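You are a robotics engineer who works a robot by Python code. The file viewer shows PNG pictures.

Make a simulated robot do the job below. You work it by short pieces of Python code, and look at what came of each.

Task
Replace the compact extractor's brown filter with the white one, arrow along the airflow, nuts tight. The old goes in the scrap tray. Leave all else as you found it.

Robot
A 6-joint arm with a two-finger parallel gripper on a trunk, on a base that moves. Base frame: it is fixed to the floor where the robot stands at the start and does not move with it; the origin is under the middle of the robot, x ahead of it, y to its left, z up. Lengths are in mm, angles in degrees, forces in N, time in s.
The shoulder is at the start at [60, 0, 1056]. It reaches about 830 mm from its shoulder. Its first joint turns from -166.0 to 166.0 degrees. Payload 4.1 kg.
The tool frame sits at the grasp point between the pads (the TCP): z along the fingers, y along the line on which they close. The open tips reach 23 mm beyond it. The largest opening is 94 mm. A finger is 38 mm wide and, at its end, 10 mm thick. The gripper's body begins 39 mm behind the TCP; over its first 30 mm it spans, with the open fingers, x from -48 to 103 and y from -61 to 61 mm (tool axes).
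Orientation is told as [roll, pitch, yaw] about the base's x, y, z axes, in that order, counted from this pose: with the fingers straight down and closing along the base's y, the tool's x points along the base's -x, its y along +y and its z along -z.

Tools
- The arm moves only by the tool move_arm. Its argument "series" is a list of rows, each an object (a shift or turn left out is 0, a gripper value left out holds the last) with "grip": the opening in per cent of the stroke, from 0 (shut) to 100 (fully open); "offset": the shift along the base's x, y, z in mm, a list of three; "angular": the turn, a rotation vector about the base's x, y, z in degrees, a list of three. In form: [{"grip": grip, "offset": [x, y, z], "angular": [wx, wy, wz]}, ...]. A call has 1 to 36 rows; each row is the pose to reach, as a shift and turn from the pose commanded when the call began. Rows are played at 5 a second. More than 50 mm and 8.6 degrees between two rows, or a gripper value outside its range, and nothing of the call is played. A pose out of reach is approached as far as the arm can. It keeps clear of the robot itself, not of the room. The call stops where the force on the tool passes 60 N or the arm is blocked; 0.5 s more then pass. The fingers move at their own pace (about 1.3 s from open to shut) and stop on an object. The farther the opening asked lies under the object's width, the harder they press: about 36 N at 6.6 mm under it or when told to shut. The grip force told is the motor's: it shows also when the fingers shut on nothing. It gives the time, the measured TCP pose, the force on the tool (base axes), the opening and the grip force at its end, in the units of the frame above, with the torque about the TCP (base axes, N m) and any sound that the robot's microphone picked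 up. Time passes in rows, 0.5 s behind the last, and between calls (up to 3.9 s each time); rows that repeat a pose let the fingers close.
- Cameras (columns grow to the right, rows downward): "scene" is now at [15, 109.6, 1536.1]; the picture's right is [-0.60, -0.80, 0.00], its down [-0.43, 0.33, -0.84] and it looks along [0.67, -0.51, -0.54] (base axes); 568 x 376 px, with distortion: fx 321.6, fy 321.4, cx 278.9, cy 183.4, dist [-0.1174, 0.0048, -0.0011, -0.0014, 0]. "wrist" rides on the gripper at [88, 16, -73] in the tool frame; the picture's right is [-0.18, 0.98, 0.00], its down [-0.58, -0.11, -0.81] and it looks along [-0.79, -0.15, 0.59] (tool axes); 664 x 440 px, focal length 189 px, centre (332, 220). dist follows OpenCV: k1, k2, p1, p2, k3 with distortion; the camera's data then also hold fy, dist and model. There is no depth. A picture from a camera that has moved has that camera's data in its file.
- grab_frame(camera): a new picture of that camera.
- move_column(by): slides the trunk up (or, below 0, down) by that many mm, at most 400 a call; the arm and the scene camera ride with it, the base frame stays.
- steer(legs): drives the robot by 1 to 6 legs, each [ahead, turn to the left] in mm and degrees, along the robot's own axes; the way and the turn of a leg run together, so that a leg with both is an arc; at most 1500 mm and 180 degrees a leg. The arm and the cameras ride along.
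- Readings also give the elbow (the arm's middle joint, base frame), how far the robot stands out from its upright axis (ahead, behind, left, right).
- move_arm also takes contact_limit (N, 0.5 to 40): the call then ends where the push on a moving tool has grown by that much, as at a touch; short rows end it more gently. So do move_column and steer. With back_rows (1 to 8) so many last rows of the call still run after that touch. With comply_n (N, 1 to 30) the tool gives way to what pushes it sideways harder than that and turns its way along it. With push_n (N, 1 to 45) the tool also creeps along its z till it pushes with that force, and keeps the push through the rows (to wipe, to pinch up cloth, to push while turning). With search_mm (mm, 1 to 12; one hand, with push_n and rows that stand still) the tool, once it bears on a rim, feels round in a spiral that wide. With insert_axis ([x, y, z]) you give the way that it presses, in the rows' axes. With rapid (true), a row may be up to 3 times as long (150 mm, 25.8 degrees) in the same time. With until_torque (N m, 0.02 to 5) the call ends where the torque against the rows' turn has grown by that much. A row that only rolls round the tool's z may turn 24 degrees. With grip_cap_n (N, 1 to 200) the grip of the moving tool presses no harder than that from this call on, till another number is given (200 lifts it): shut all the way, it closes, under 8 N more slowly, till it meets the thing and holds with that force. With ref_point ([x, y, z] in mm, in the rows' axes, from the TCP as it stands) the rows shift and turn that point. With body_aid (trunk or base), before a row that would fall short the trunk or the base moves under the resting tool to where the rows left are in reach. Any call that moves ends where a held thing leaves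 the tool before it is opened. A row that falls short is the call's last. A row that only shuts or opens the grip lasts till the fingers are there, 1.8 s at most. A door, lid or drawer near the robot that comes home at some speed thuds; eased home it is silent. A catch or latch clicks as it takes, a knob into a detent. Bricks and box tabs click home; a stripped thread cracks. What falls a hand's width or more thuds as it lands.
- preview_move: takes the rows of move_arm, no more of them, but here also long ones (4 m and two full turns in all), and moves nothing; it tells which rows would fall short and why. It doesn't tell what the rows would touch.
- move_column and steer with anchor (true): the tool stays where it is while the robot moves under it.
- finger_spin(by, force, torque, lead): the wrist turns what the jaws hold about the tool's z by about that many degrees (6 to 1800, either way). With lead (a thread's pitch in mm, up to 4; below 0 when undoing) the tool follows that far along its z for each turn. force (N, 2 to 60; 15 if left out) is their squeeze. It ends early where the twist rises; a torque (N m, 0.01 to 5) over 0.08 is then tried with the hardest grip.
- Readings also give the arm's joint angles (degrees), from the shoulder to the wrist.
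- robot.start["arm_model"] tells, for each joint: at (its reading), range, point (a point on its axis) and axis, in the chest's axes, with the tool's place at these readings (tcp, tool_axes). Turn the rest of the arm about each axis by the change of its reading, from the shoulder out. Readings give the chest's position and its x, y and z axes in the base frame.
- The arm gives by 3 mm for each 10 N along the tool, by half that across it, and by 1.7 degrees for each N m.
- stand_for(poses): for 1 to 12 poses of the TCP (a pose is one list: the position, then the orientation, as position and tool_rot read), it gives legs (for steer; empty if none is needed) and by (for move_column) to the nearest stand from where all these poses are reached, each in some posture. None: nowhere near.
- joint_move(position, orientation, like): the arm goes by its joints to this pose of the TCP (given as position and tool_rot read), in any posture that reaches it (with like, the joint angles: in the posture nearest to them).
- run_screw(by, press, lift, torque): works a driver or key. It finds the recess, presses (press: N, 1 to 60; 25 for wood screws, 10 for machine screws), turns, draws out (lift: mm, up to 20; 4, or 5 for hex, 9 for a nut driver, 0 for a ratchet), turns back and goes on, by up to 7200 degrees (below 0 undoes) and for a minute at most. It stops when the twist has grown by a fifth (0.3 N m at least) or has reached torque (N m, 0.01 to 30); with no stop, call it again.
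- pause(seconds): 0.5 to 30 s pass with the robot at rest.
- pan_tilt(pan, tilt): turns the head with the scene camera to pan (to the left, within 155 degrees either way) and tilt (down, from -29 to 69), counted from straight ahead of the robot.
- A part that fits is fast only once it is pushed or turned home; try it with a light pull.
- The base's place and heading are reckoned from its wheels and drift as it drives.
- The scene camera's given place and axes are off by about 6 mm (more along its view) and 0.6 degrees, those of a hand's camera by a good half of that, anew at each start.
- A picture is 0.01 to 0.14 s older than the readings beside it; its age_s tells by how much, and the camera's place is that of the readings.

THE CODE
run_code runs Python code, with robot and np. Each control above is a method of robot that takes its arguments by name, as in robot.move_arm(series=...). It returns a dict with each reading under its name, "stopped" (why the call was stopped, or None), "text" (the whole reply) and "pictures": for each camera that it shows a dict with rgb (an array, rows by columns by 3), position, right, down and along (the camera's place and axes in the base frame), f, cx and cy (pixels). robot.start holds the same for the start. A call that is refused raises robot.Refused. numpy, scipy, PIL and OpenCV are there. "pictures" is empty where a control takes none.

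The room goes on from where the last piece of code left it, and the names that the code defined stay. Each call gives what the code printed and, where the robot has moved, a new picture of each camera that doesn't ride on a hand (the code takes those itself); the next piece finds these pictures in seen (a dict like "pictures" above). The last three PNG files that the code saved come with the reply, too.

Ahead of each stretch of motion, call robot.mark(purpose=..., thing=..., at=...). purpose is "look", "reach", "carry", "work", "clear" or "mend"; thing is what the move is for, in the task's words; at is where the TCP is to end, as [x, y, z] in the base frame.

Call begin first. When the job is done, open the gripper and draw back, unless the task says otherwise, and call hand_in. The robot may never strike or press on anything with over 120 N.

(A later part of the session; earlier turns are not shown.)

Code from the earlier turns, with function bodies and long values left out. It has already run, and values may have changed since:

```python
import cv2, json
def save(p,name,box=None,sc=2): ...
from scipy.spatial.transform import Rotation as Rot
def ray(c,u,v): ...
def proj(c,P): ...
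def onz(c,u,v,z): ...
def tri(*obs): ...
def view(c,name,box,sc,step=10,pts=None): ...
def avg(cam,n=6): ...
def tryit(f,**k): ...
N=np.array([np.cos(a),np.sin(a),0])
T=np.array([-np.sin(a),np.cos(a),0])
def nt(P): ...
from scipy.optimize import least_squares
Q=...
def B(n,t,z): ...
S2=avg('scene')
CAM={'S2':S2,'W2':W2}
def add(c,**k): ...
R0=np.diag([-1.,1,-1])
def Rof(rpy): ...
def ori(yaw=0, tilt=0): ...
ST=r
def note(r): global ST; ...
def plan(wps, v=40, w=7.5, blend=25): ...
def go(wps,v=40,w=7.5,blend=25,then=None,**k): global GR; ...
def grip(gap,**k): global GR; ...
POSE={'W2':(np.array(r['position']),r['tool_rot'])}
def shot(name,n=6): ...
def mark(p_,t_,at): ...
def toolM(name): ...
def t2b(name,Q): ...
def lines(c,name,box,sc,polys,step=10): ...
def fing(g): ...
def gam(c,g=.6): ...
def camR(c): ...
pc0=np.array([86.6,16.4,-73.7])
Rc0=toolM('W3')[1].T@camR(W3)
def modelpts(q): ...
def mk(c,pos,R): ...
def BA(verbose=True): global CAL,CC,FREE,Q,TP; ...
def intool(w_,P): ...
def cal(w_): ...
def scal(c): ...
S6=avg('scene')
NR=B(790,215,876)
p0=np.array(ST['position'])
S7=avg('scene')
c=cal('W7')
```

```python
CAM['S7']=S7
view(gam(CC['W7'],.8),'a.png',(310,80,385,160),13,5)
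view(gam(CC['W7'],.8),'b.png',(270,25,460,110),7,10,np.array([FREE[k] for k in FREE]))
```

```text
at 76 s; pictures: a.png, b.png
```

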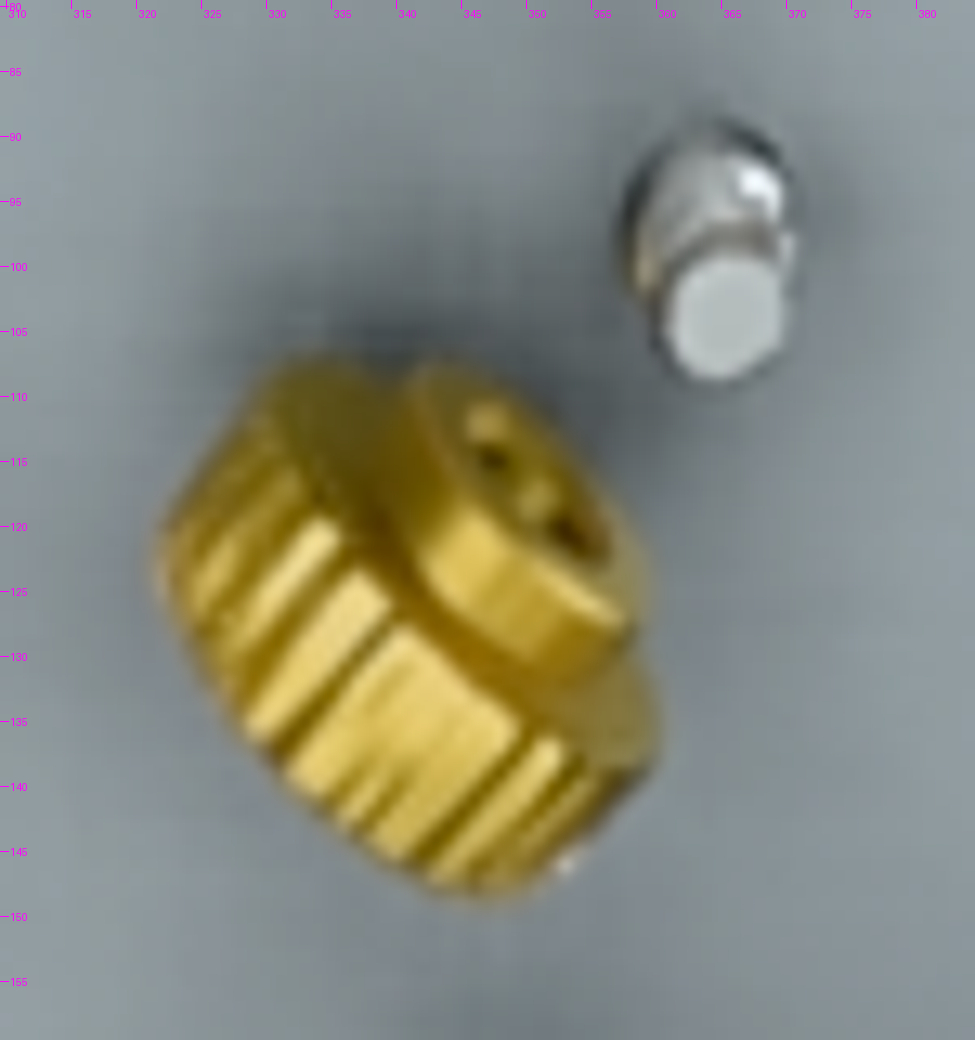

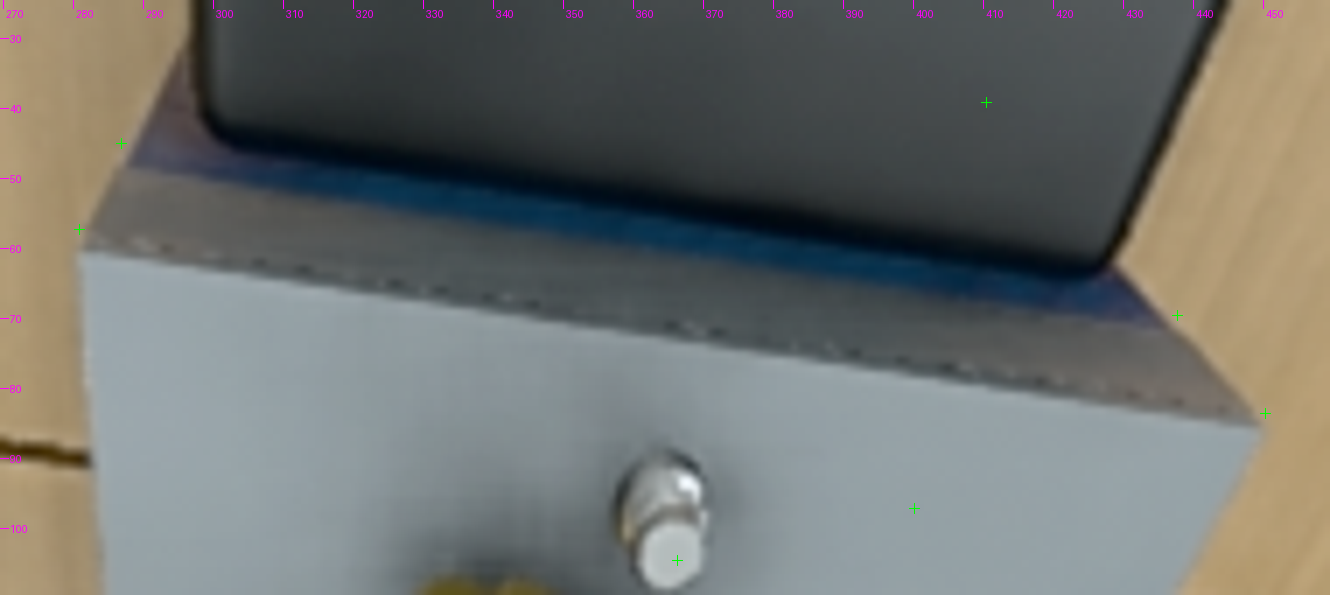

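```python
add('W7',lidBR=(280.9,60.2),lowBR=(287.4,48.3),lidFR=(450.2,85.6),lowFR=(436.8,71.2),studR=(365.3,103.9))
add('S7',studR=(448.7,153.2))
BA()
def circ(C,ax,r_,n=40):
    ax=ax/np.linalg.norm(ax);u=np.cross(ax,[0.1,0.2,1]);u/=np.linalg.norm(u);v=np.cross(ax,u);a=np.linspace(0,2*np.pi,n)[:,None]
    return C+r_*(np.cos(a)*u+np.sin(a)*v)
c=CC['W7']
sil=[(321.6,122),(326,113),(331,107.3),(335,106.7),(324,129.5),(331,139.5),(339,146),(347,148.6),(353,145.5),(358,140),(360.2,135.5)]
def nutm(x):
    d=N*np.cos(np.radians(x[2]))+T*np.sin(np.radians(x[2]));C=B(x[0],x[1],Q['zl']+x[3]);return C,d,[circ(C+d*s_*x[4]/2,d,x[3],80) for s_ in(1,-1)]
def rs(x):
    C,d,cs=nutm(x);h=cv2.convexHull(proj(c,np.vstack(cs)).astype(np.float32))
    R_=[cv2.pointPolygonTest(h,p_,True) for p_ in sil]
    R_+=list(proj(c,C+d*(x[4]/2+x[5]))[0]-(350.2,117.5))
    h2=proj(c,cs[0]).astype(np.float32);R_+=[cv2.pointPolygonTest(h2,p_,True) for p_ in[(334.5,119.5),(341,127.5),(349.5,134.8)]]
    return R_
f=least_squares(rs,[662,-88,225,15,11,5],diff_step=1e-4);print(f.x,np.round(f.fun,1))
C,d,cs=nutm(f.x);cs.append(circ(C+d*(f.x[4]/2+f.x[5]),d,9))
lines(gam(c,.8),'a.png',(310,80,385,160),11,cs);lines(CC['S7'],'b.png',(420,125,465,170),16,cs)
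```

```text
cal [  5.61   0.53  -0.55  -0.2   -0.04   0.31   7.98 -13.99  -6.27   0.04
  -0.38  -0.13] 
sd [0.31 0.31 0.61 0.1  0.13 0.1  3.75 3.6  2.95 0.28 0.32 0.18]
{'cn': (643.5, 0.3), 'ct': (-5.0, 0.4), 'psi': (0.1, 0.2), 'a': (112.2, 0.4), 'b': (56.9, 0.2), 'zl': (965.4, 0.7), 'zlow': (938.3, 0.8), 'zb': (850.6, 1.1), 's': (98.6, 0.4), 'zn': (981.2, 0.7), 'ha': (33.8, 0.2), 'hb': (6.5, 0.2), 'zh': (991.8, 0.7), 'fw': (18.0, 0.2), 'ft': (-28.5, 0.6), 'fz': (22.8, 0.5)}
rms 0.39338845491621915 [('hFL', 'S2', [1.4, -0.2]), ('t1', 'W3', [-1.6, 0.3])]
tabL [566.6  14.8 851.9]
tabR [566.8 -25.5 852.2]
arr [586.4 -75.3 881.6]
studR [ 643.8 -103.4  976.9]
[657.48 -86.31 238.83  14.5   10.54   4.32] [ 0.2 -0.5  0.1  0.4  0.2 -0.3 -0.2  0.3 -0.4 -0.2  0.4  0.1  0.1  0.
  0.2  0.4]
at 76 s; pictures: a.png, b.png
```

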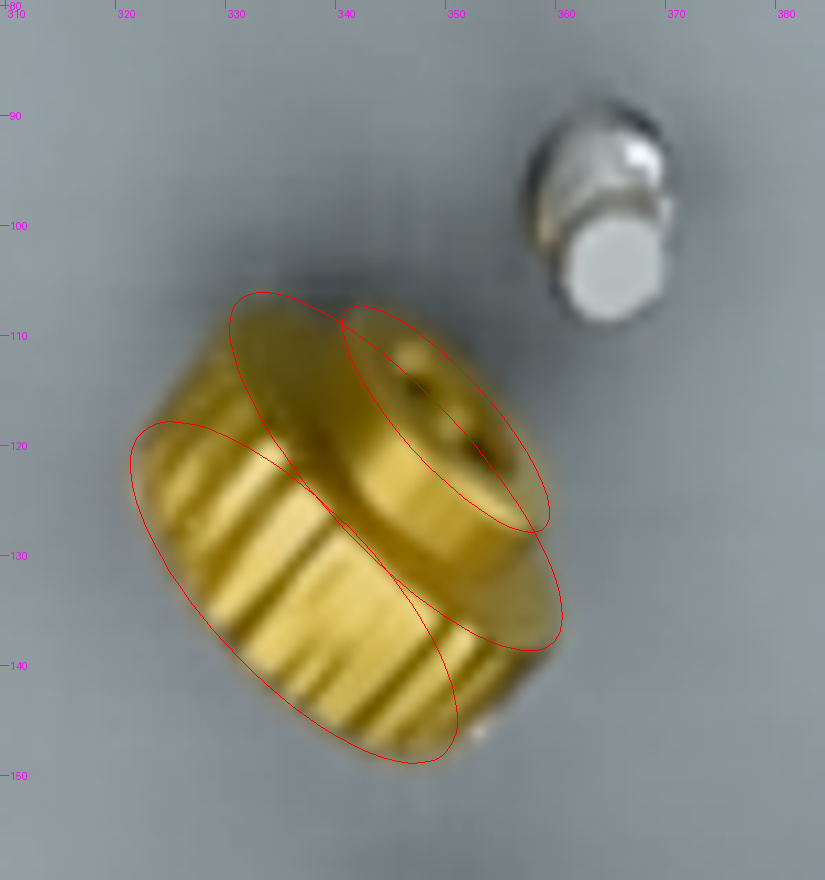

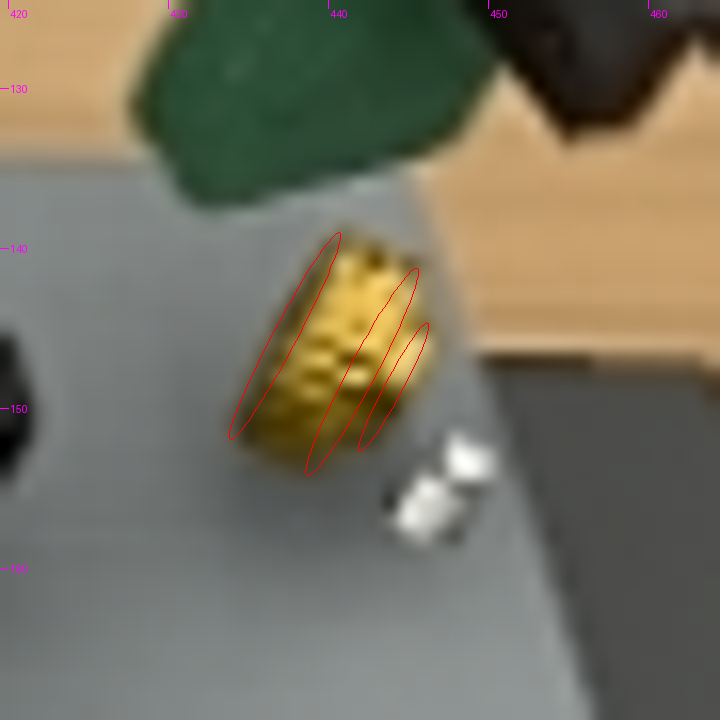

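```python
Rn=ori(58.8,-17);Mn=Rn.as_matrix()@R0
Pn=C-Mn@np.array([0,0,15.5]);print(nt(Pn))
mark('mend','right nut, fallen onto the lid',Pn)
GR=0
go([(Pn+[0,0,36],Rn,43)],v=20,w=7)
W8=shot('W8');c=cal('W8');lines(gam(c,.8),'a.png',(260,120,420,250),7,cs)
```

```text
[659.8 -82.4 994.7]
t 78.5 nt [ 659.6  -81.5 1030.4] rot [-0.1, 17.0, 34.0] F [-0.1 -0.4  0. ] Tq [0.0, 0.01, 0.03] gap 41.4 0.0 stop None j [17.3, 10.0, 0.0, 113.7, -18.8, 61.7, -66.6]
    ["joints allow a turn about the tool's z of: [230.0, -100.0]"]
at 79 s; pictures: scene, a.png
```

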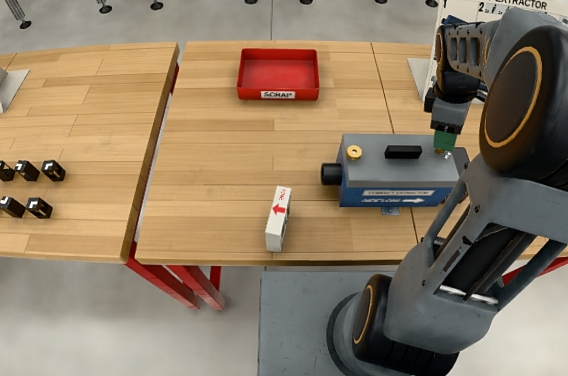

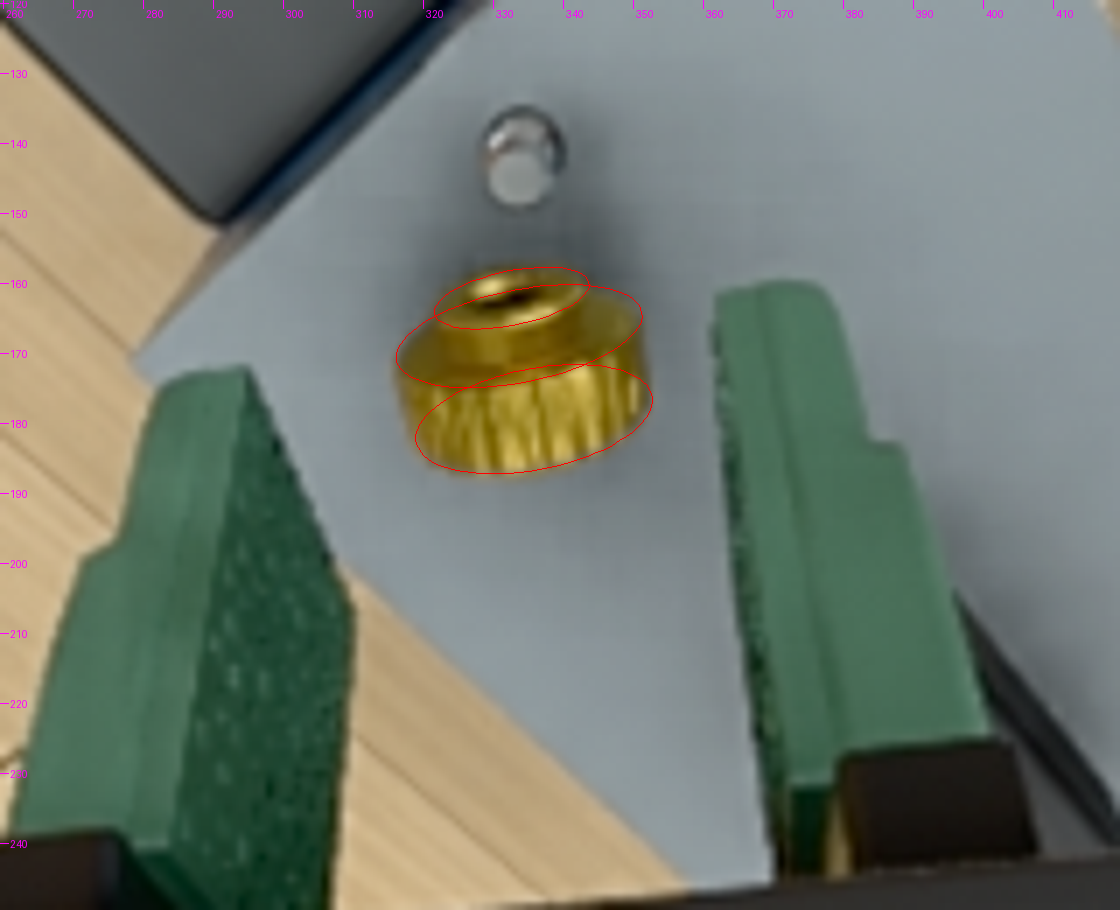

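```python
add('W8',studR=(334,145.2),lidBR=(278.2,170.3))
r=go([(Pn,Rn,None)],v=14,contact_limit=6)
if not r['stopped']:
    grip(0,grip_cap_n=7)
W9=shot('W9');c=cal('W9');lines(gam(c,.8),'a.png',(260,120,420,250),7,cs)
```

```text
t 80.5 nt [660.2 -83.4 996.7] rot [-0.1, 16.9, 33.5] F [0.3 0.4 0.8] Tq [0.01, 0.01, -0.02] gap 41.4 0.1 stop None j [17.3, 13.5, 0.0, 115.9, -19.9, 56.4, -64.0]
    ["joints allow a turn about the tool's z of: [230.0, -100.0]"]
t 81.8 nt [660.1 -83.4 996.5] rot [-0.1, 16.9, 33.5] F [-0.6 -0.8  0.2] Tq [-0.02, 0.03, 0.02] gap 28.8 8.7 stop None j [17.3, 13.5, 0.0, 116.0, -19.9, 56.4, -63.9]
    ['mean force: [-0.1, 0.24, 0.03]', "joints allow a turn about the tool's z of: [230.0, -100.0]"]
at 82 s; pictures: scene, a.png
```

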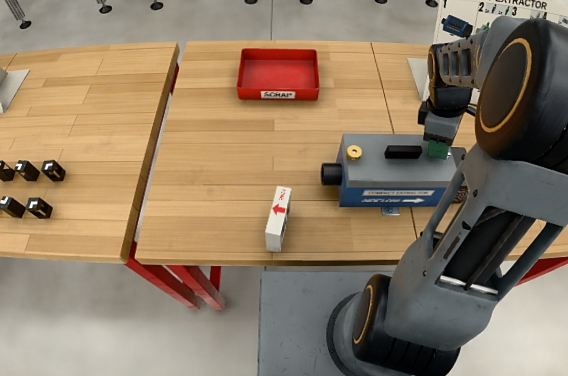

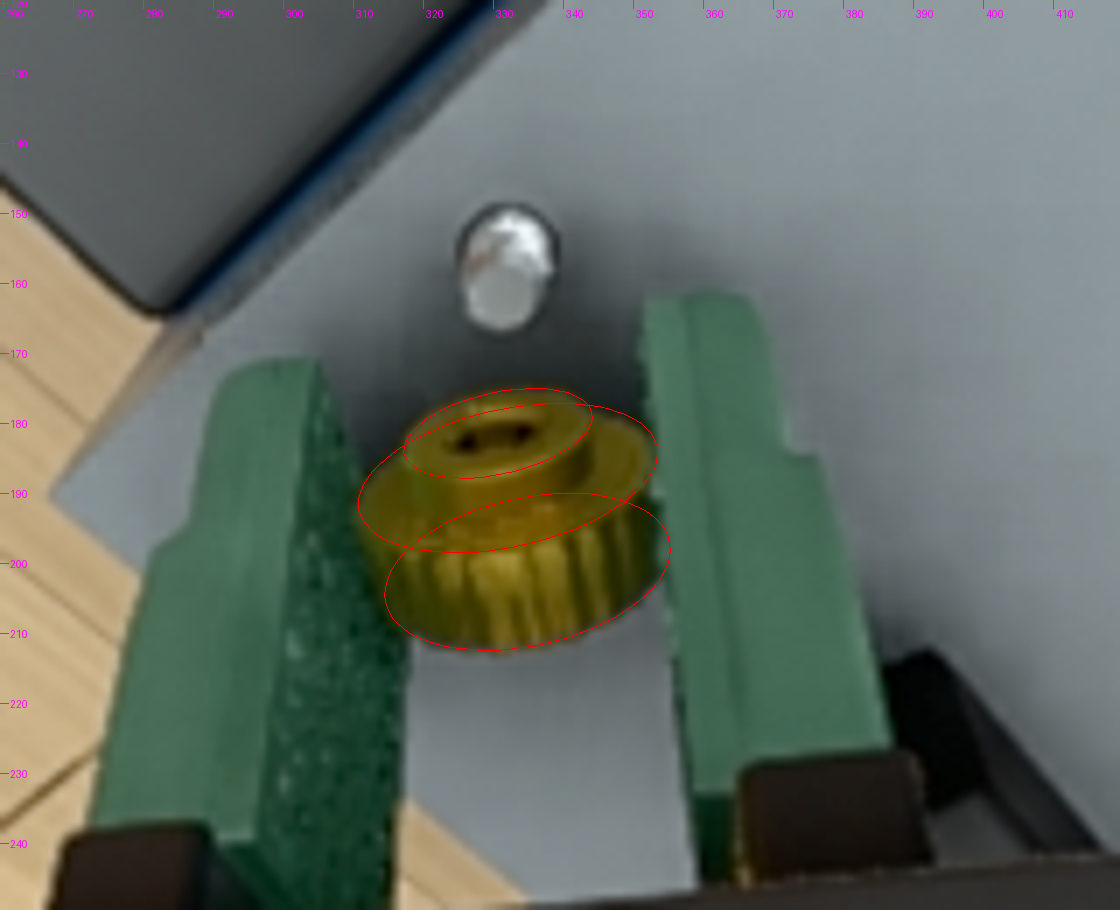

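```python
add('W9',studR=(331.2,162),lidBR=(266.3,190.3))
class Halt(Exception): pass
def play(rows,**k):
    global GR
    r=note(robot.move_arm(series=rows,**k));GR=rows[-1]['grip']
    if r['stopped'] and 'contact_limit' not in k and 'search_mm' not in k and 'until_torque' not in k: raise Halt(r['stopped'])
    return r
def go(wps,v=40,w=7.5,blend=25,pre=None,**k):
    # pre: slow first rows straight up (mm), run in the same call
    global ST
    if pre:
        keep=ST;ST=dict(ST,position=list(np.array(ST['position'])+[0,0,pre[-1]]))
        try: rows=plan(wps,v,w,blend)
        finally: ST=keep
        for x in rows: x['offset'][2]+=pre[-1]
        rows=[dict(grip=GR,offset=[0,0,z],angular=[0,0,0]) for z in pre]+rows
    else: rows=plan(wps,v,w,blend)
    if k.pop('dry',False): print(len(rows),robot.preview_move(series=rows)['text']);return
    return play(rows,**k)
NR=B(810,215,882);Rp=ori(0,38)
mark('carry','right nut',NR)
p0=np.array(ST['position'])
wp=[(p0+[0,0,55],None,None),(B(790,180,1025),ori(8,30),None),(NR+[0,0,60],Rp,None),(NR+[0,0,14],None,None)]
go(wp,v=30,pre=[2,6,12],dry=True)
go(wp,v=30,pre=[2,6,12])
W10=shot('W10');c=cal('W10');save(gam(c,.8),'a.png')
S10=avg('scene');view(S10,'b.png',(240,70,380,220),7)
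```

```text
21 every row is in reach
t 86.6 nt [810.3 216.2 894.4] rot [0.1, -37.7, -25.1] F [ 1.   0.5 -1.3] Tq [-0.01, 0.0, -0.03] gap 28.8 8.4 stop None j [-19.5, 32.7, 0.0, 114.5, -106.4, 12.2, 122.3]
    ["joints allow a turn about the tool's z of: [50.0, -290.0]"]
at 87 s; pictures: scene, a.png, b.png
```

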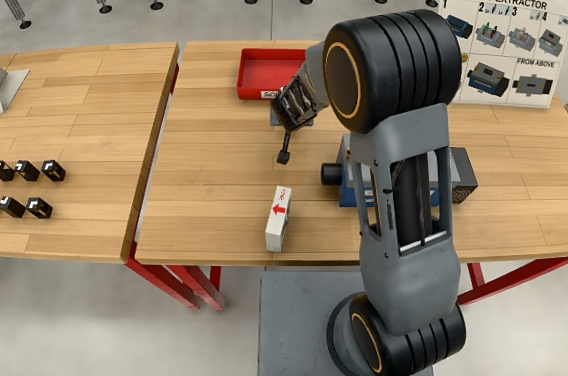

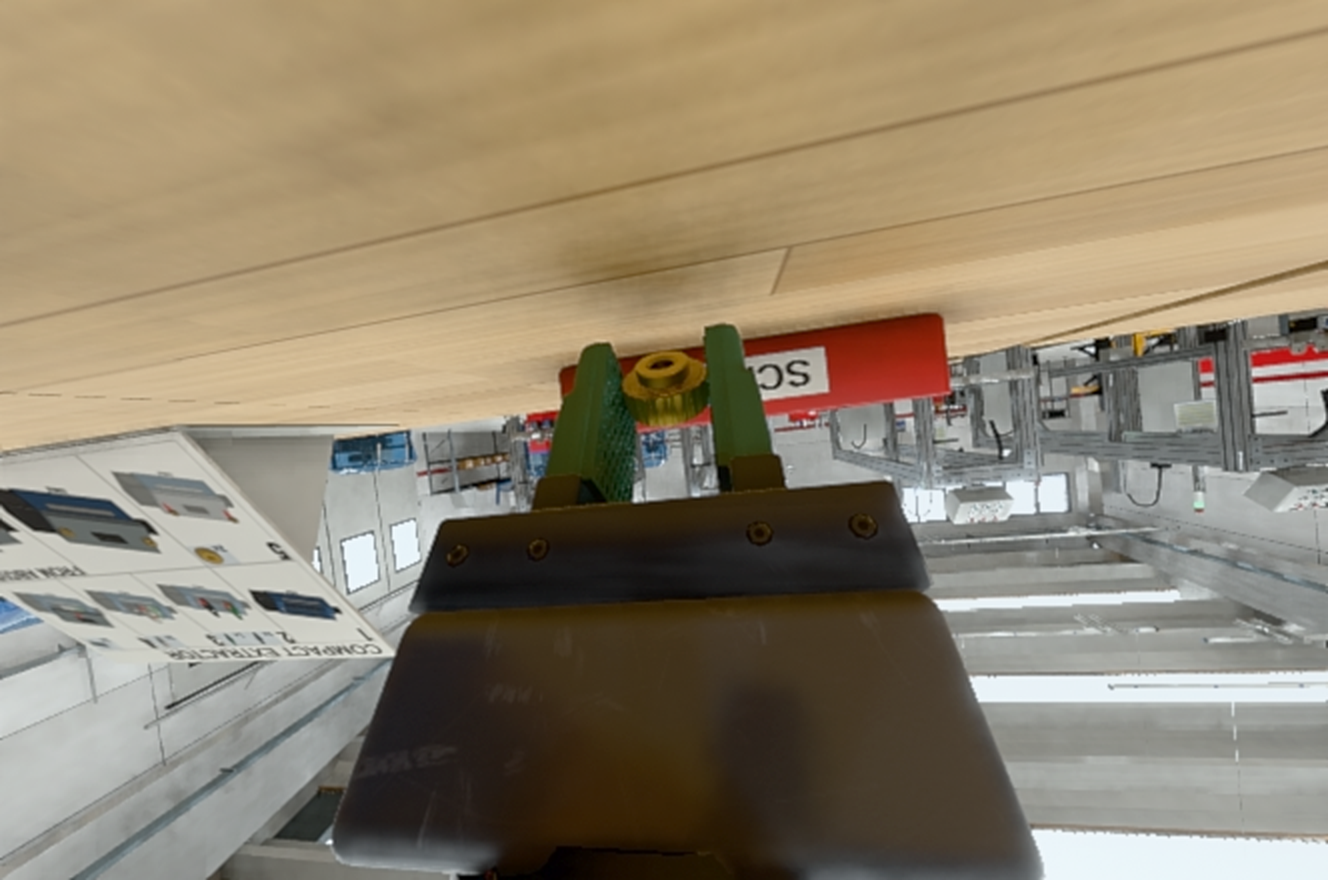

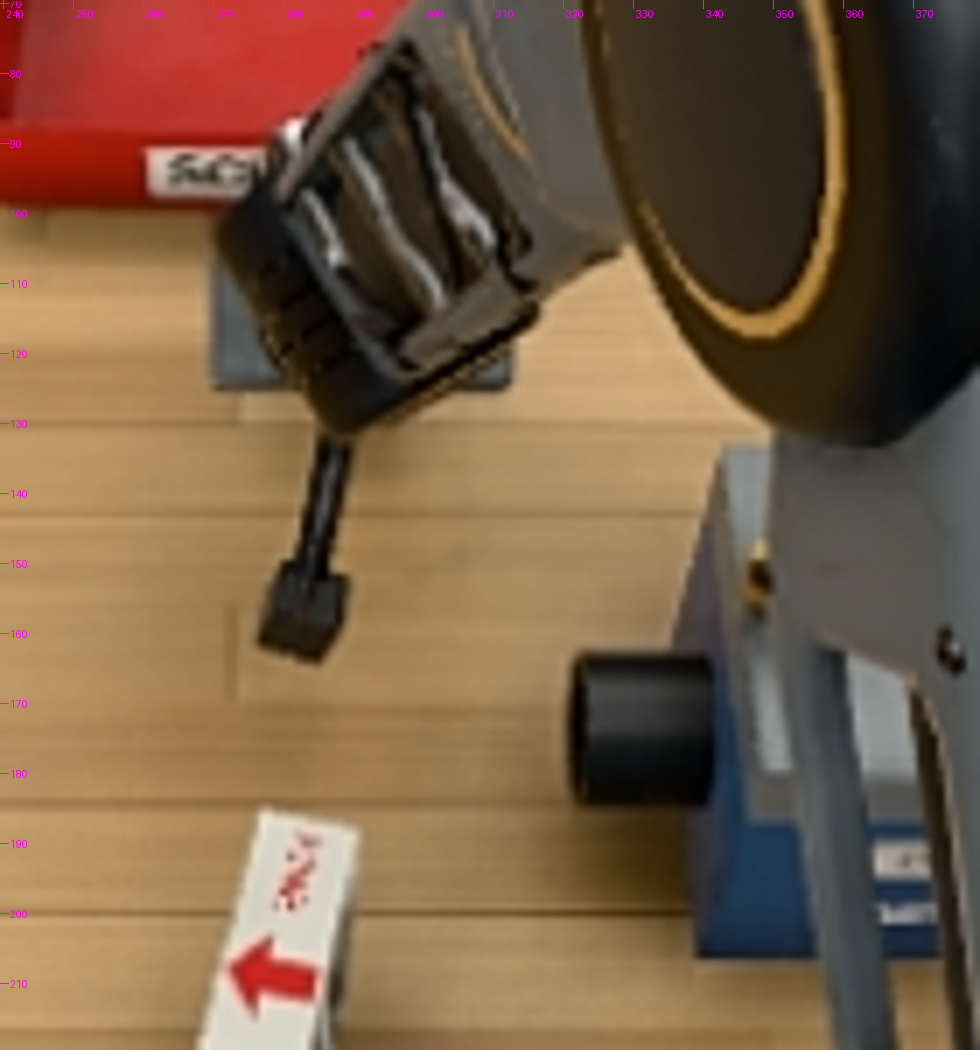

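```python
p0=np.array(ST['position']);p0[2]=881
go([(p0,None,None)],v=4,contact_limit=3)
mark('clear','right nut',p0+[0,0,40])
grip(42)
W11=shot('W11');c=cal('W11');view(gam(c,.8),'a.png',(260,120,420,250),7)
```

```text
t 88.2 nt [809.  216.4 880.8] rot [0.1, -37.7, -25.0] F [-0.  -0.4 -0.8] Tq [0.0, -0.02, 0.01] gap 28.8 8.6 stop None j [-19.4, 34.8, 0.0, 114.3, -114.3, 12.8, 130.4]
    ["joints allow a turn about the tool's z of: [40.0, -300.0]"]
t 89.0 nt [809.  216.5 880.8] rot [0.1, -37.9, -25.1] F [ 0.2 -0.4  0.4] Tq [0.0, 0.01, 0.0] gap 41.9 0.2 stop None j [-19.4, 34.9, 0.0, 114.2, -114.2, 12.8, 130.3]
    ['mean force: [0.31, 0.08, 0.04]', "joints allow a turn about the tool's z of: [40.0, -300.0]"]
at 89 s; pictures: scene, a.png
```

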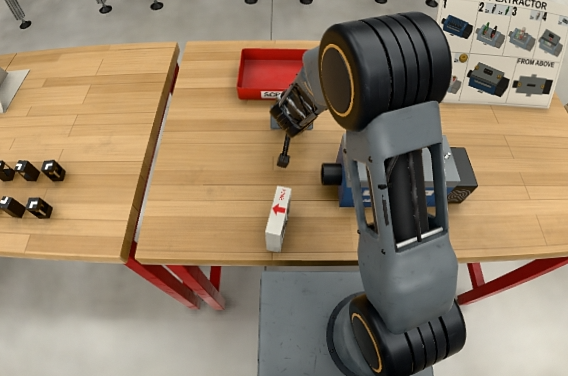

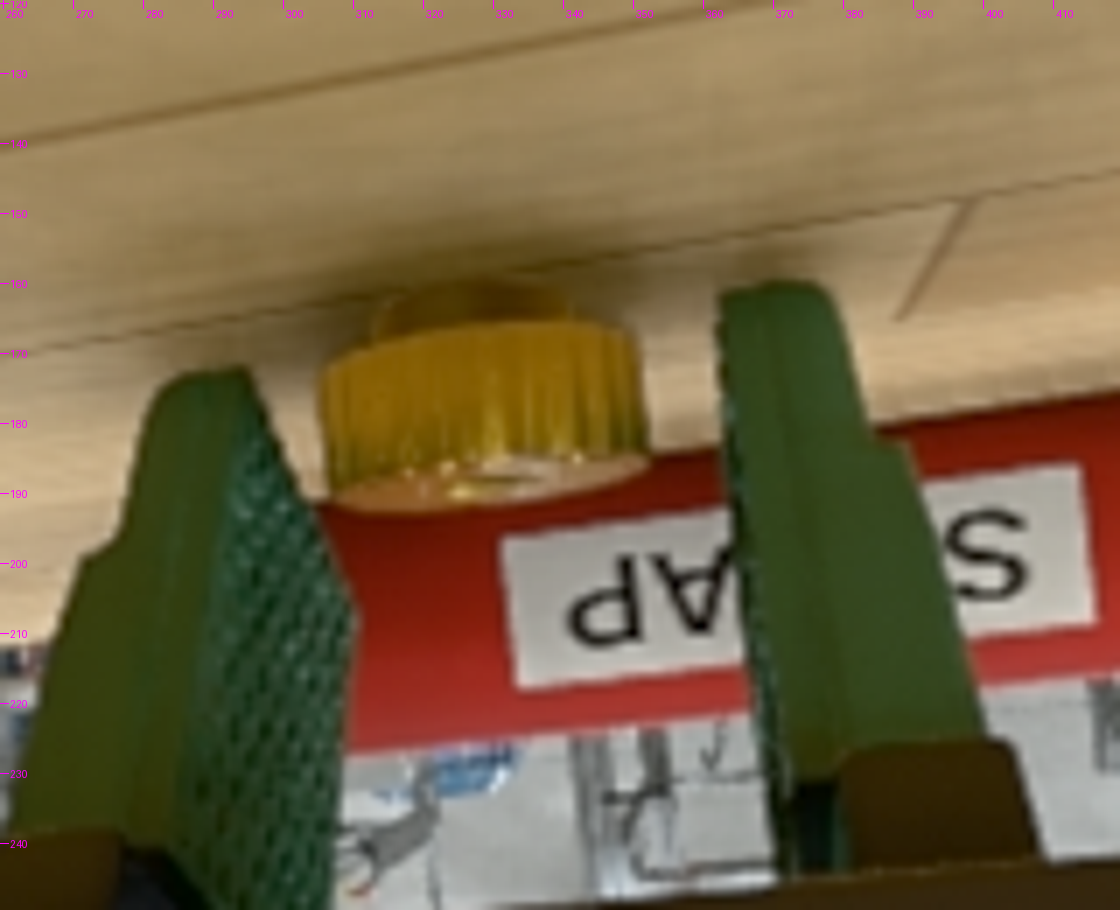

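```python
BA(False);PL=FREE['nutL'].copy();print(nt(PL),Q['zl']);PL[2]=990.5
mark('reach','left nut',PL)
p0=np.array(ST['position'])
go([(p0+[0,0,45],None,None),(B(745,180,1035),ori(0,10),None),(PL+[0,0,38],ori(0,0),46)],v=30,w=6)
W12=shot('W12');c=cal('W12');pts=np.array([FREE[k] for k in FREE]);view(gam(c,.8),'a.png',(160,20,440,250),5,10,pts)
```

```text
[643.3  93.6 981.1] 965.3133778080663
t 92.2 nt [ 644.4   91.5 1029.2] rot [0.0, -0.1, -24.8] F [ 0.6 -0.2 -0.3] Tq [0.0, 0.01, -0.02] gap 45.7 0.0 stop None j [-2.4, -0.4, 0.0, 125.2, 0.0, 55.2, 2.2]
    ["joints allow a turn about the tool's z of: [170.0, -170.0]"]
at 92 s; pictures: scene, a.png
```

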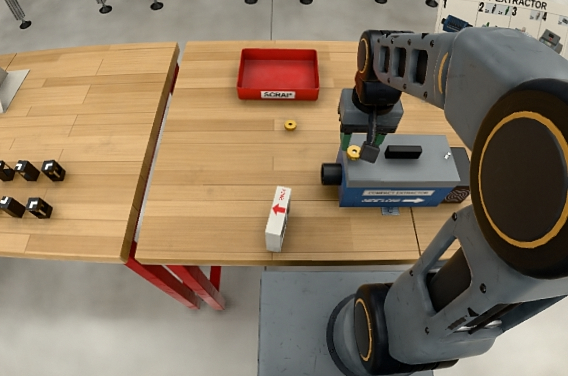

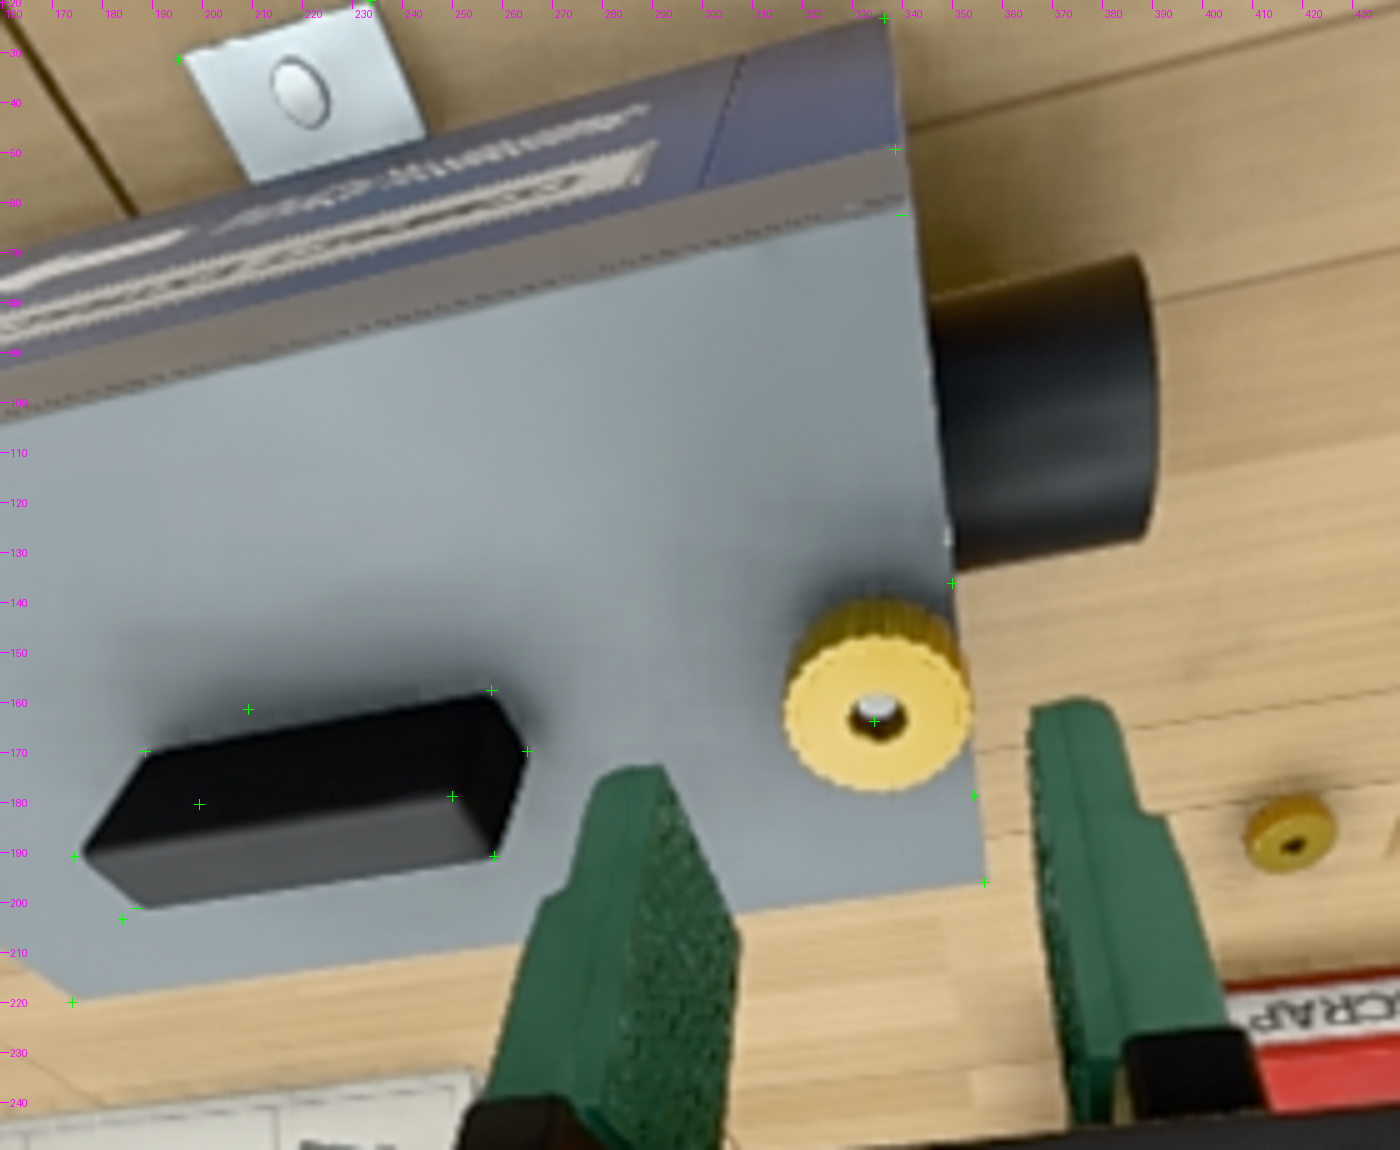

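```python
add('W12',nutL=(335.2,163.1),lidFL=(341.6,61.4),lidBL=(356.9,196),lidBR=(175.6,219.4),lowFL=(340.2,48.2),botFL=(337.6,22),tabR=(196,30.8))
BA(False);PL=FREE['nutL'].copy();print(nt(PL),Q['zl'],Q['zb'],Q['psi']);PL[2]=990.5
CMD=[B(644.2,92.3,1028.9),Rof(ST['tool_rot'])]
def sync():
    c=robot.grab_frame(camera='wrist')['pictures']['wrist'];M2=camR(c)@Rc0.T;p2=c['position']-M2@pc0
    CMD[0]=(np.array(ST['position'])+p2)/2;CMD[1]=Rof(ST['tool_rot'])
def play(rows,**k):
    global GR
    r=note(robot.move_arm(series=rows,**k));GR=rows[-1]['grip']
    if r['stopped'] or any(x in k for x in('push_n','comply_n')): sync()
    else: CMD[0]=CMD[0]+rows[-1].get('offset',[0,0,0]);CMD[1]=Rot.from_rotvec(rows[-1].get('angular',[0,0,0]),degrees=True)*CMD[1]
    print('    cmd',nt(CMD[0]))
    if r['stopped'] and not any(x in k for x in('contact_limit','search_mm','until_torque')): raise Halt(r['stopped'])
    return r
def go(wps,v=40,w=7.5,blend=25,pre=None,**k):
    global ST
    dz=pre[-1] if pre else 0
    keep=ST;ST=dict(ST,position=list(CMD[0]+[0,0,dz]),tool_rot=CMD[1].as_euler('xyz',degrees=True))
    try: rows=plan(wps,v,w,blend)
    finally: ST=keep
    for x in rows: x['offset'][2]+=dz
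    rows=[dict(grip=GR,offset=[0,0,z],angular=[0,0,0]) for z in (pre or [])]+rows
    if k.pop('dry',False): print(len(rows),robot.preview_move(series=rows)['text']);return
    return play(rows,**k)
r=go([(PL+[0,0,20],ori(),None),(PL,ori(),None)],v=14,blend=8)
W13=shot('W13');c=cal('W13');pts=np.array([FREE[k] for k in FREE]);view(gam(c,.8),'a.png',(260,120,420,250),7,10,pts);print(intool('W13',FREE['nutL']))
```

```text
[643.3  94.1 980.8] 964.9318058191195 849.6808474682337 0.16019176854854847
t 93.6 nt [644.3  94.2 991.1] rot [0.0, 0.0, -24.8] F [ 0.2 -0.   0.1] Tq [-0.02, 0.01, 0.03] gap 45.7 0.1 stop None j [-2.8, 3.7, 0.0, 128.1, 0.0, 48.3, 2.6]
    ["joints allow a turn about the tool's z of: [170.0, -170.0]"]
    cmd [643.3  94.2 990.5]
[ 0.94 -0.62  9.59]
at 94 s; pictures: scene, a.png
```

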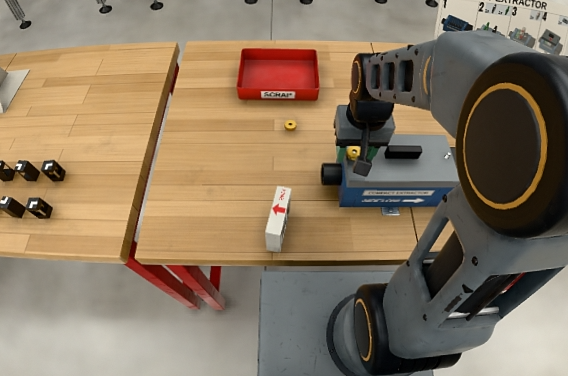

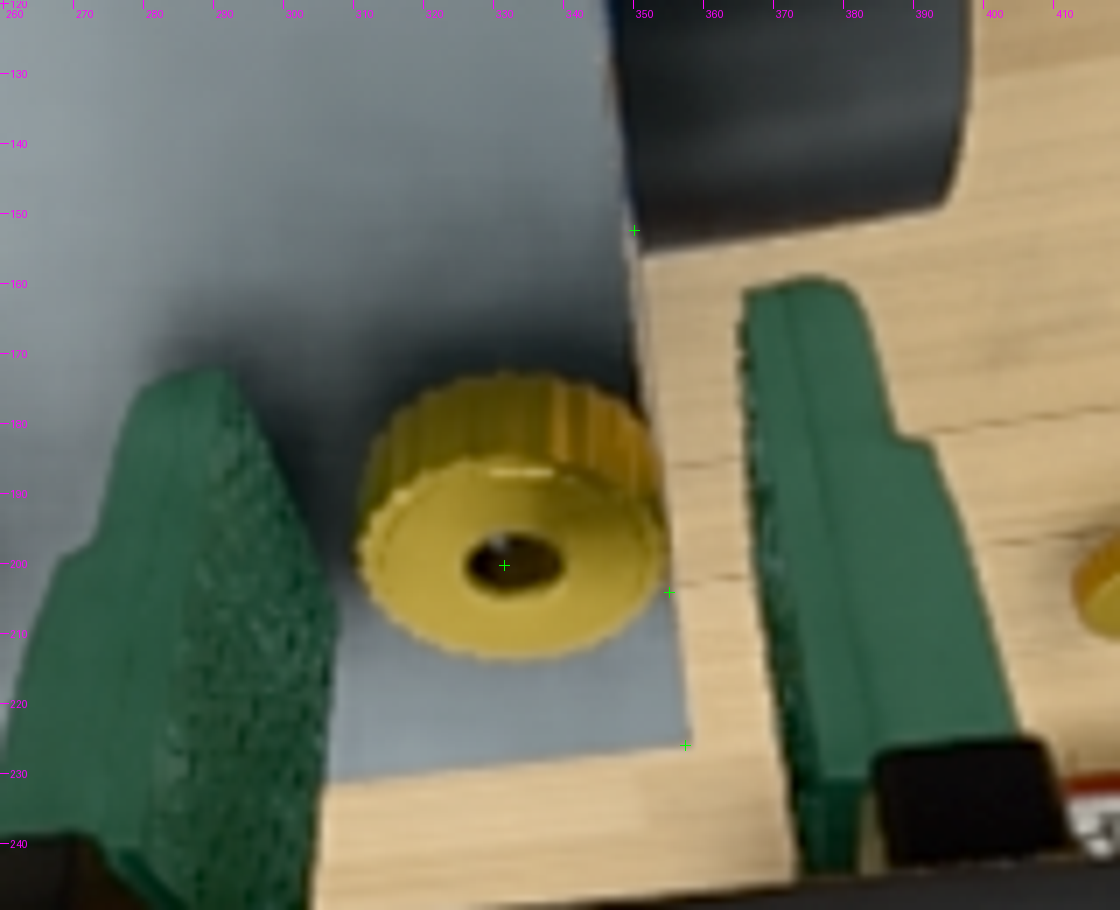

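```python
add('W13',nutL=(333.1,200.1),lidBL=(358.3,226))
mark('work','left nut',PL+[0,0,11])
r=note(robot.finger_spin(by=-1800,force=15,torque=1.0,lead=-1.25));sync()
W14=shot('W14');c=cal('W14')
view(gam(c,.8),'a.png',(270,85,400,240),8,pts=np.array([FREE['nutL']+[0,0,k] for k in (0,5,10,15)]))
```

```text
t 157.8 nt [ 642.8   95.  1002. ] rot [0.0, -0.1, 125.7] F [-0.6 -0.3  0.2] Tq [0.0, -0.03, 0.0] gap 29.3 12.3 stop it has come off its thread and is still held j [-2.8, 2.1, 0.0, 127.6, 0.0, 50.3, -147.9]
    ['fingers rolled: -1590.0', 'strokes: 10', 'stopped: it has come off its thread and is still held']
at 158 s; pictures: scene, a.png
```

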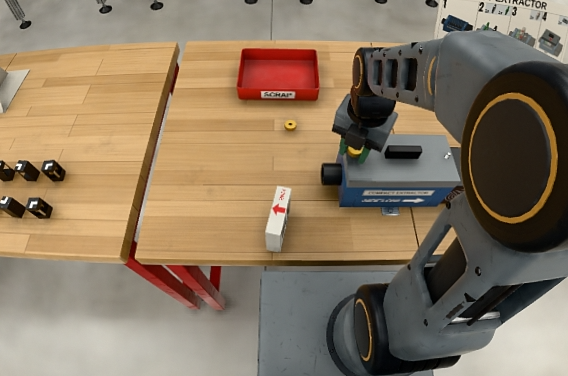

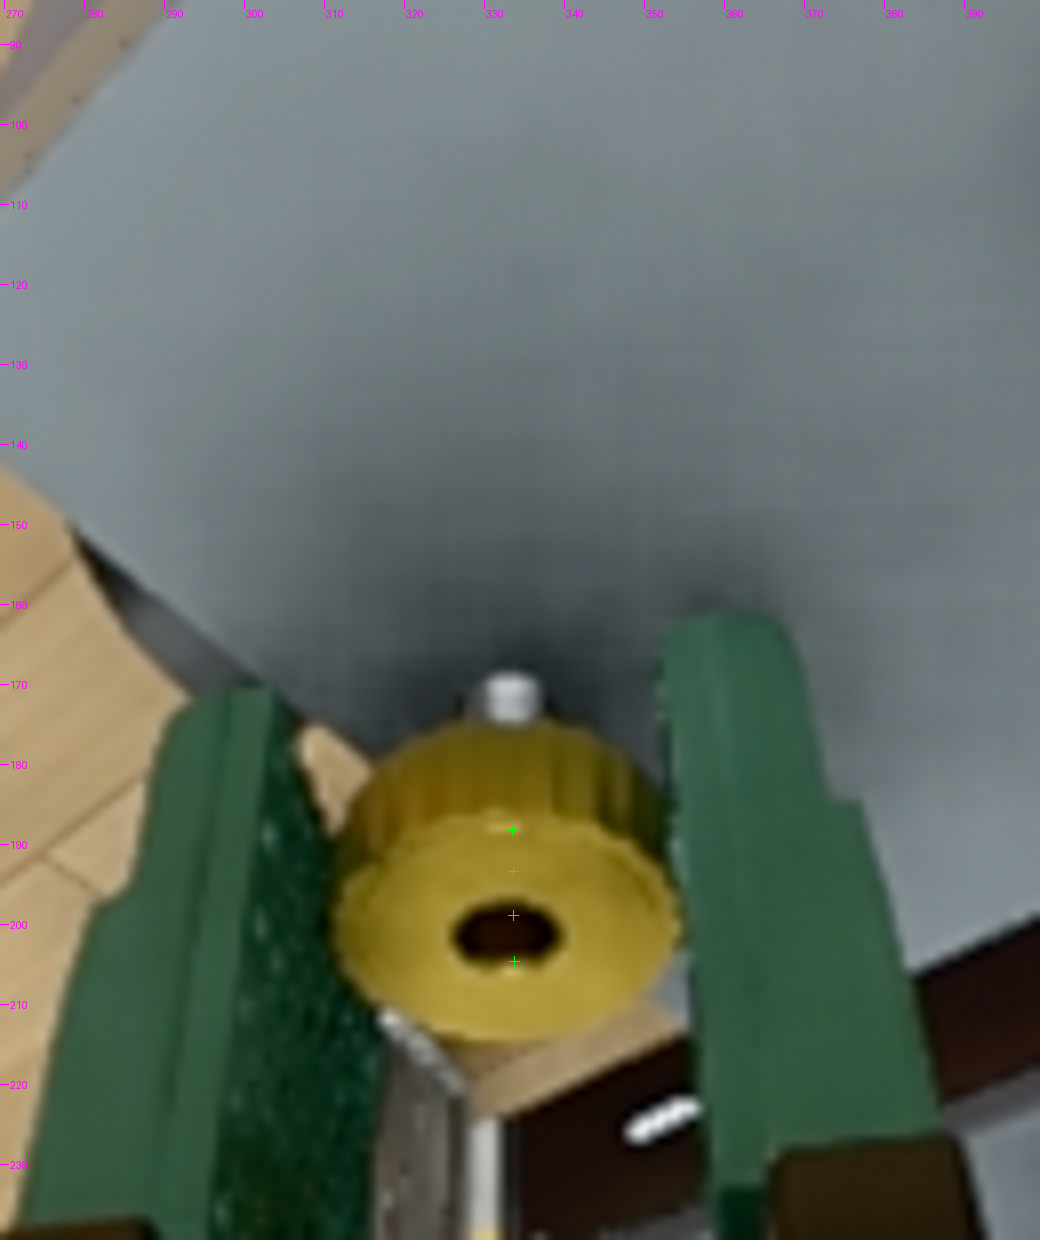

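```python
GR=0;NL=B(745,215,875)
mark('carry','left nut',NL)
play([dict(grip=0,offset=[0,0,z]) for z in(0.5,1.5,3,6,10)],grip_cap_n=10)
W15=shot('W15');c=cal('W15');view(gam(c,.8),'a.png',(270,135,400,240),8)
view(gam(c,.8),'b.png',(200,60,520,260),4,20,np.array([FREE[k] for k in FREE]))
```

```text
t 159.2 nt [ 642.5   94.6 1013. ] rot [0.0, 0.0, 125.7] F [-0.9 -0.1  0.3] Tq [0.04, -0.02, 0.0] gap 29.3 12.2 stop None j [-2.9, 1.0, 0.0, 126.9, 0.0, 52.2, -147.9]
    ["joints allow a turn about the tool's z of: [320.0, -20.0]"]
    cmd [ 643.3   95.  1011.8]
at 159 s; pictures: scene, a.png, b.png
```

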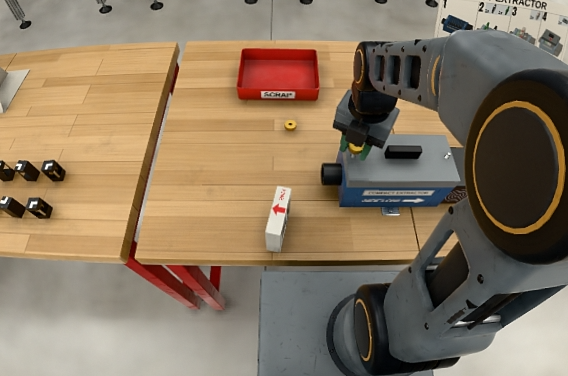

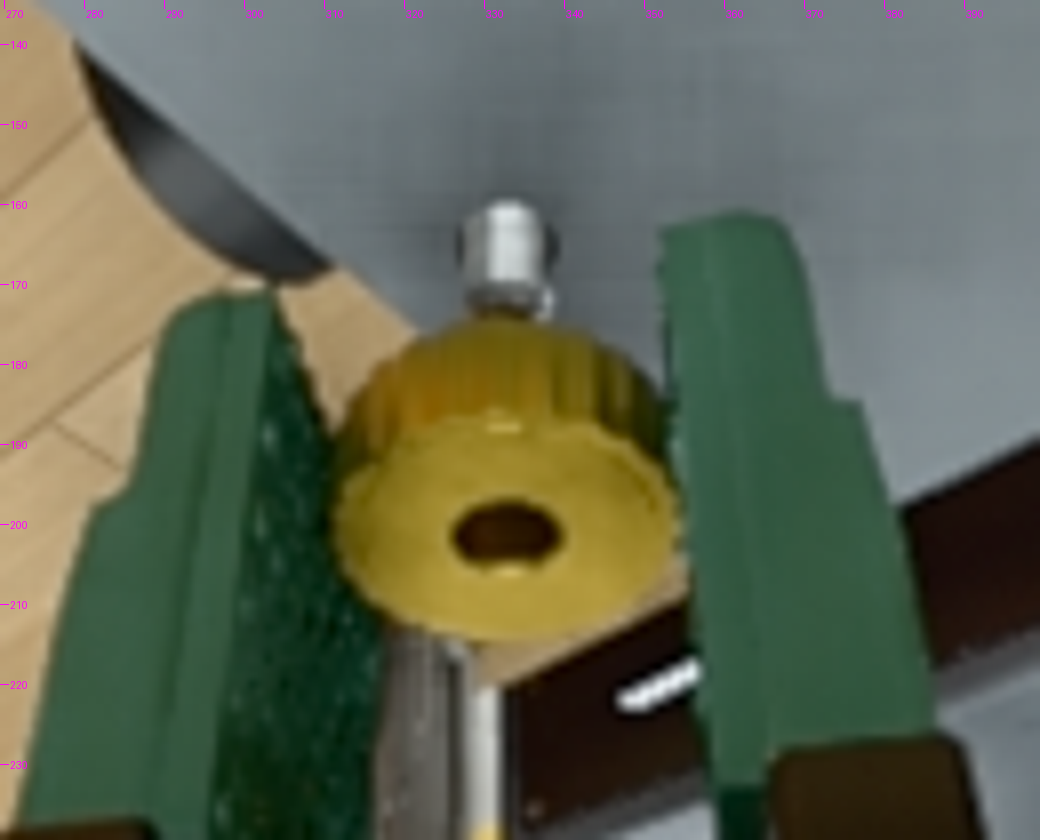

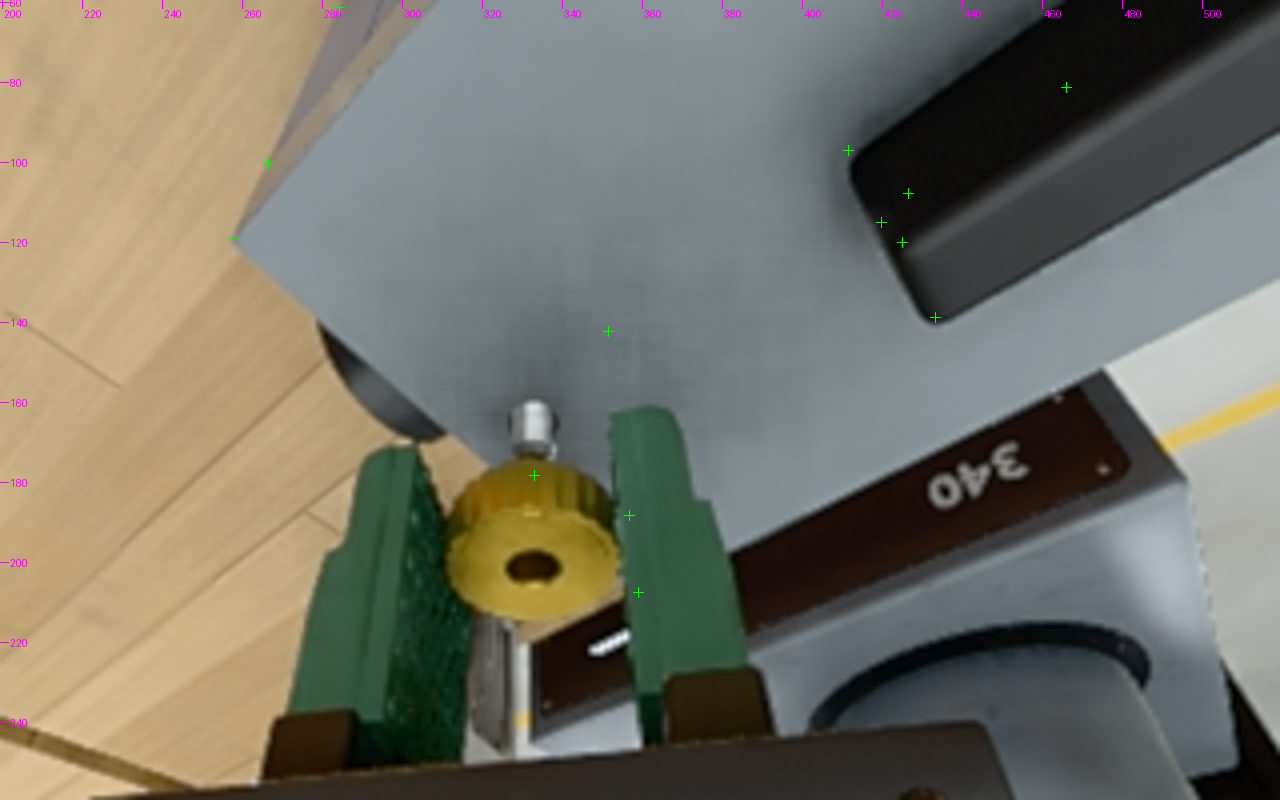

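```python
add('W15',lidBL=(257.6,119.6))
NL=B(745,220,874)
mark('carry','left nut',NL)
go([(B(660,115,1025),None,None),(B(740,214,1000),ori(125),None),(NL+[0,0,50],ori(115),None),(NL+[0,0,9],None,None)],v=28)
go([(NL+[0,0,-4],None,None)],v=3,contact_limit=2.5)
W16=shot('W16');c=cal('W16');save(gam(c,.8),'a.png')
```

```text
t 162.1 nt [744.5 218.7 883. ] rot [-0.1, 0.2, 90.0] F [ 0.1  0.4 -0.6] Tq [-0.01, 0.03, -0.01] gap 29.3 12.3 stop None j [-18.1, 34.6, 0.0, 104.8, -0.2, 40.5, -96.7]
    ["joints allow a turn about the tool's z of: [270.0, -70.0]"]
    cmd [745. 220. 883.]
t 163.8 nt [743.  220.8 874.7] rot [-0.1, 0.2, 90.0] F [0.2 0.4 0.7] Tq [-0.02, 0.0, 0.03] gap 29.3 12.3 stop stopped in row 6: the force on the tool changed by as much as was asked; the commanded pose now lies on the row's line, as far along as the tool got j [-18.3, 35.6, 0.0, 104.7, -0.2, 39.5, -96.6]
    ["joints allow a turn about the tool's z of: [270.0, -70.0]", "stopped in row 6: the force on the tool changed by as much as was asked; the commanded pose now lies on the row's line, as far along as the tool got"]
    cmd [744.6 221.1 874.4]
at 164 s; pictures: scene, a.png
```

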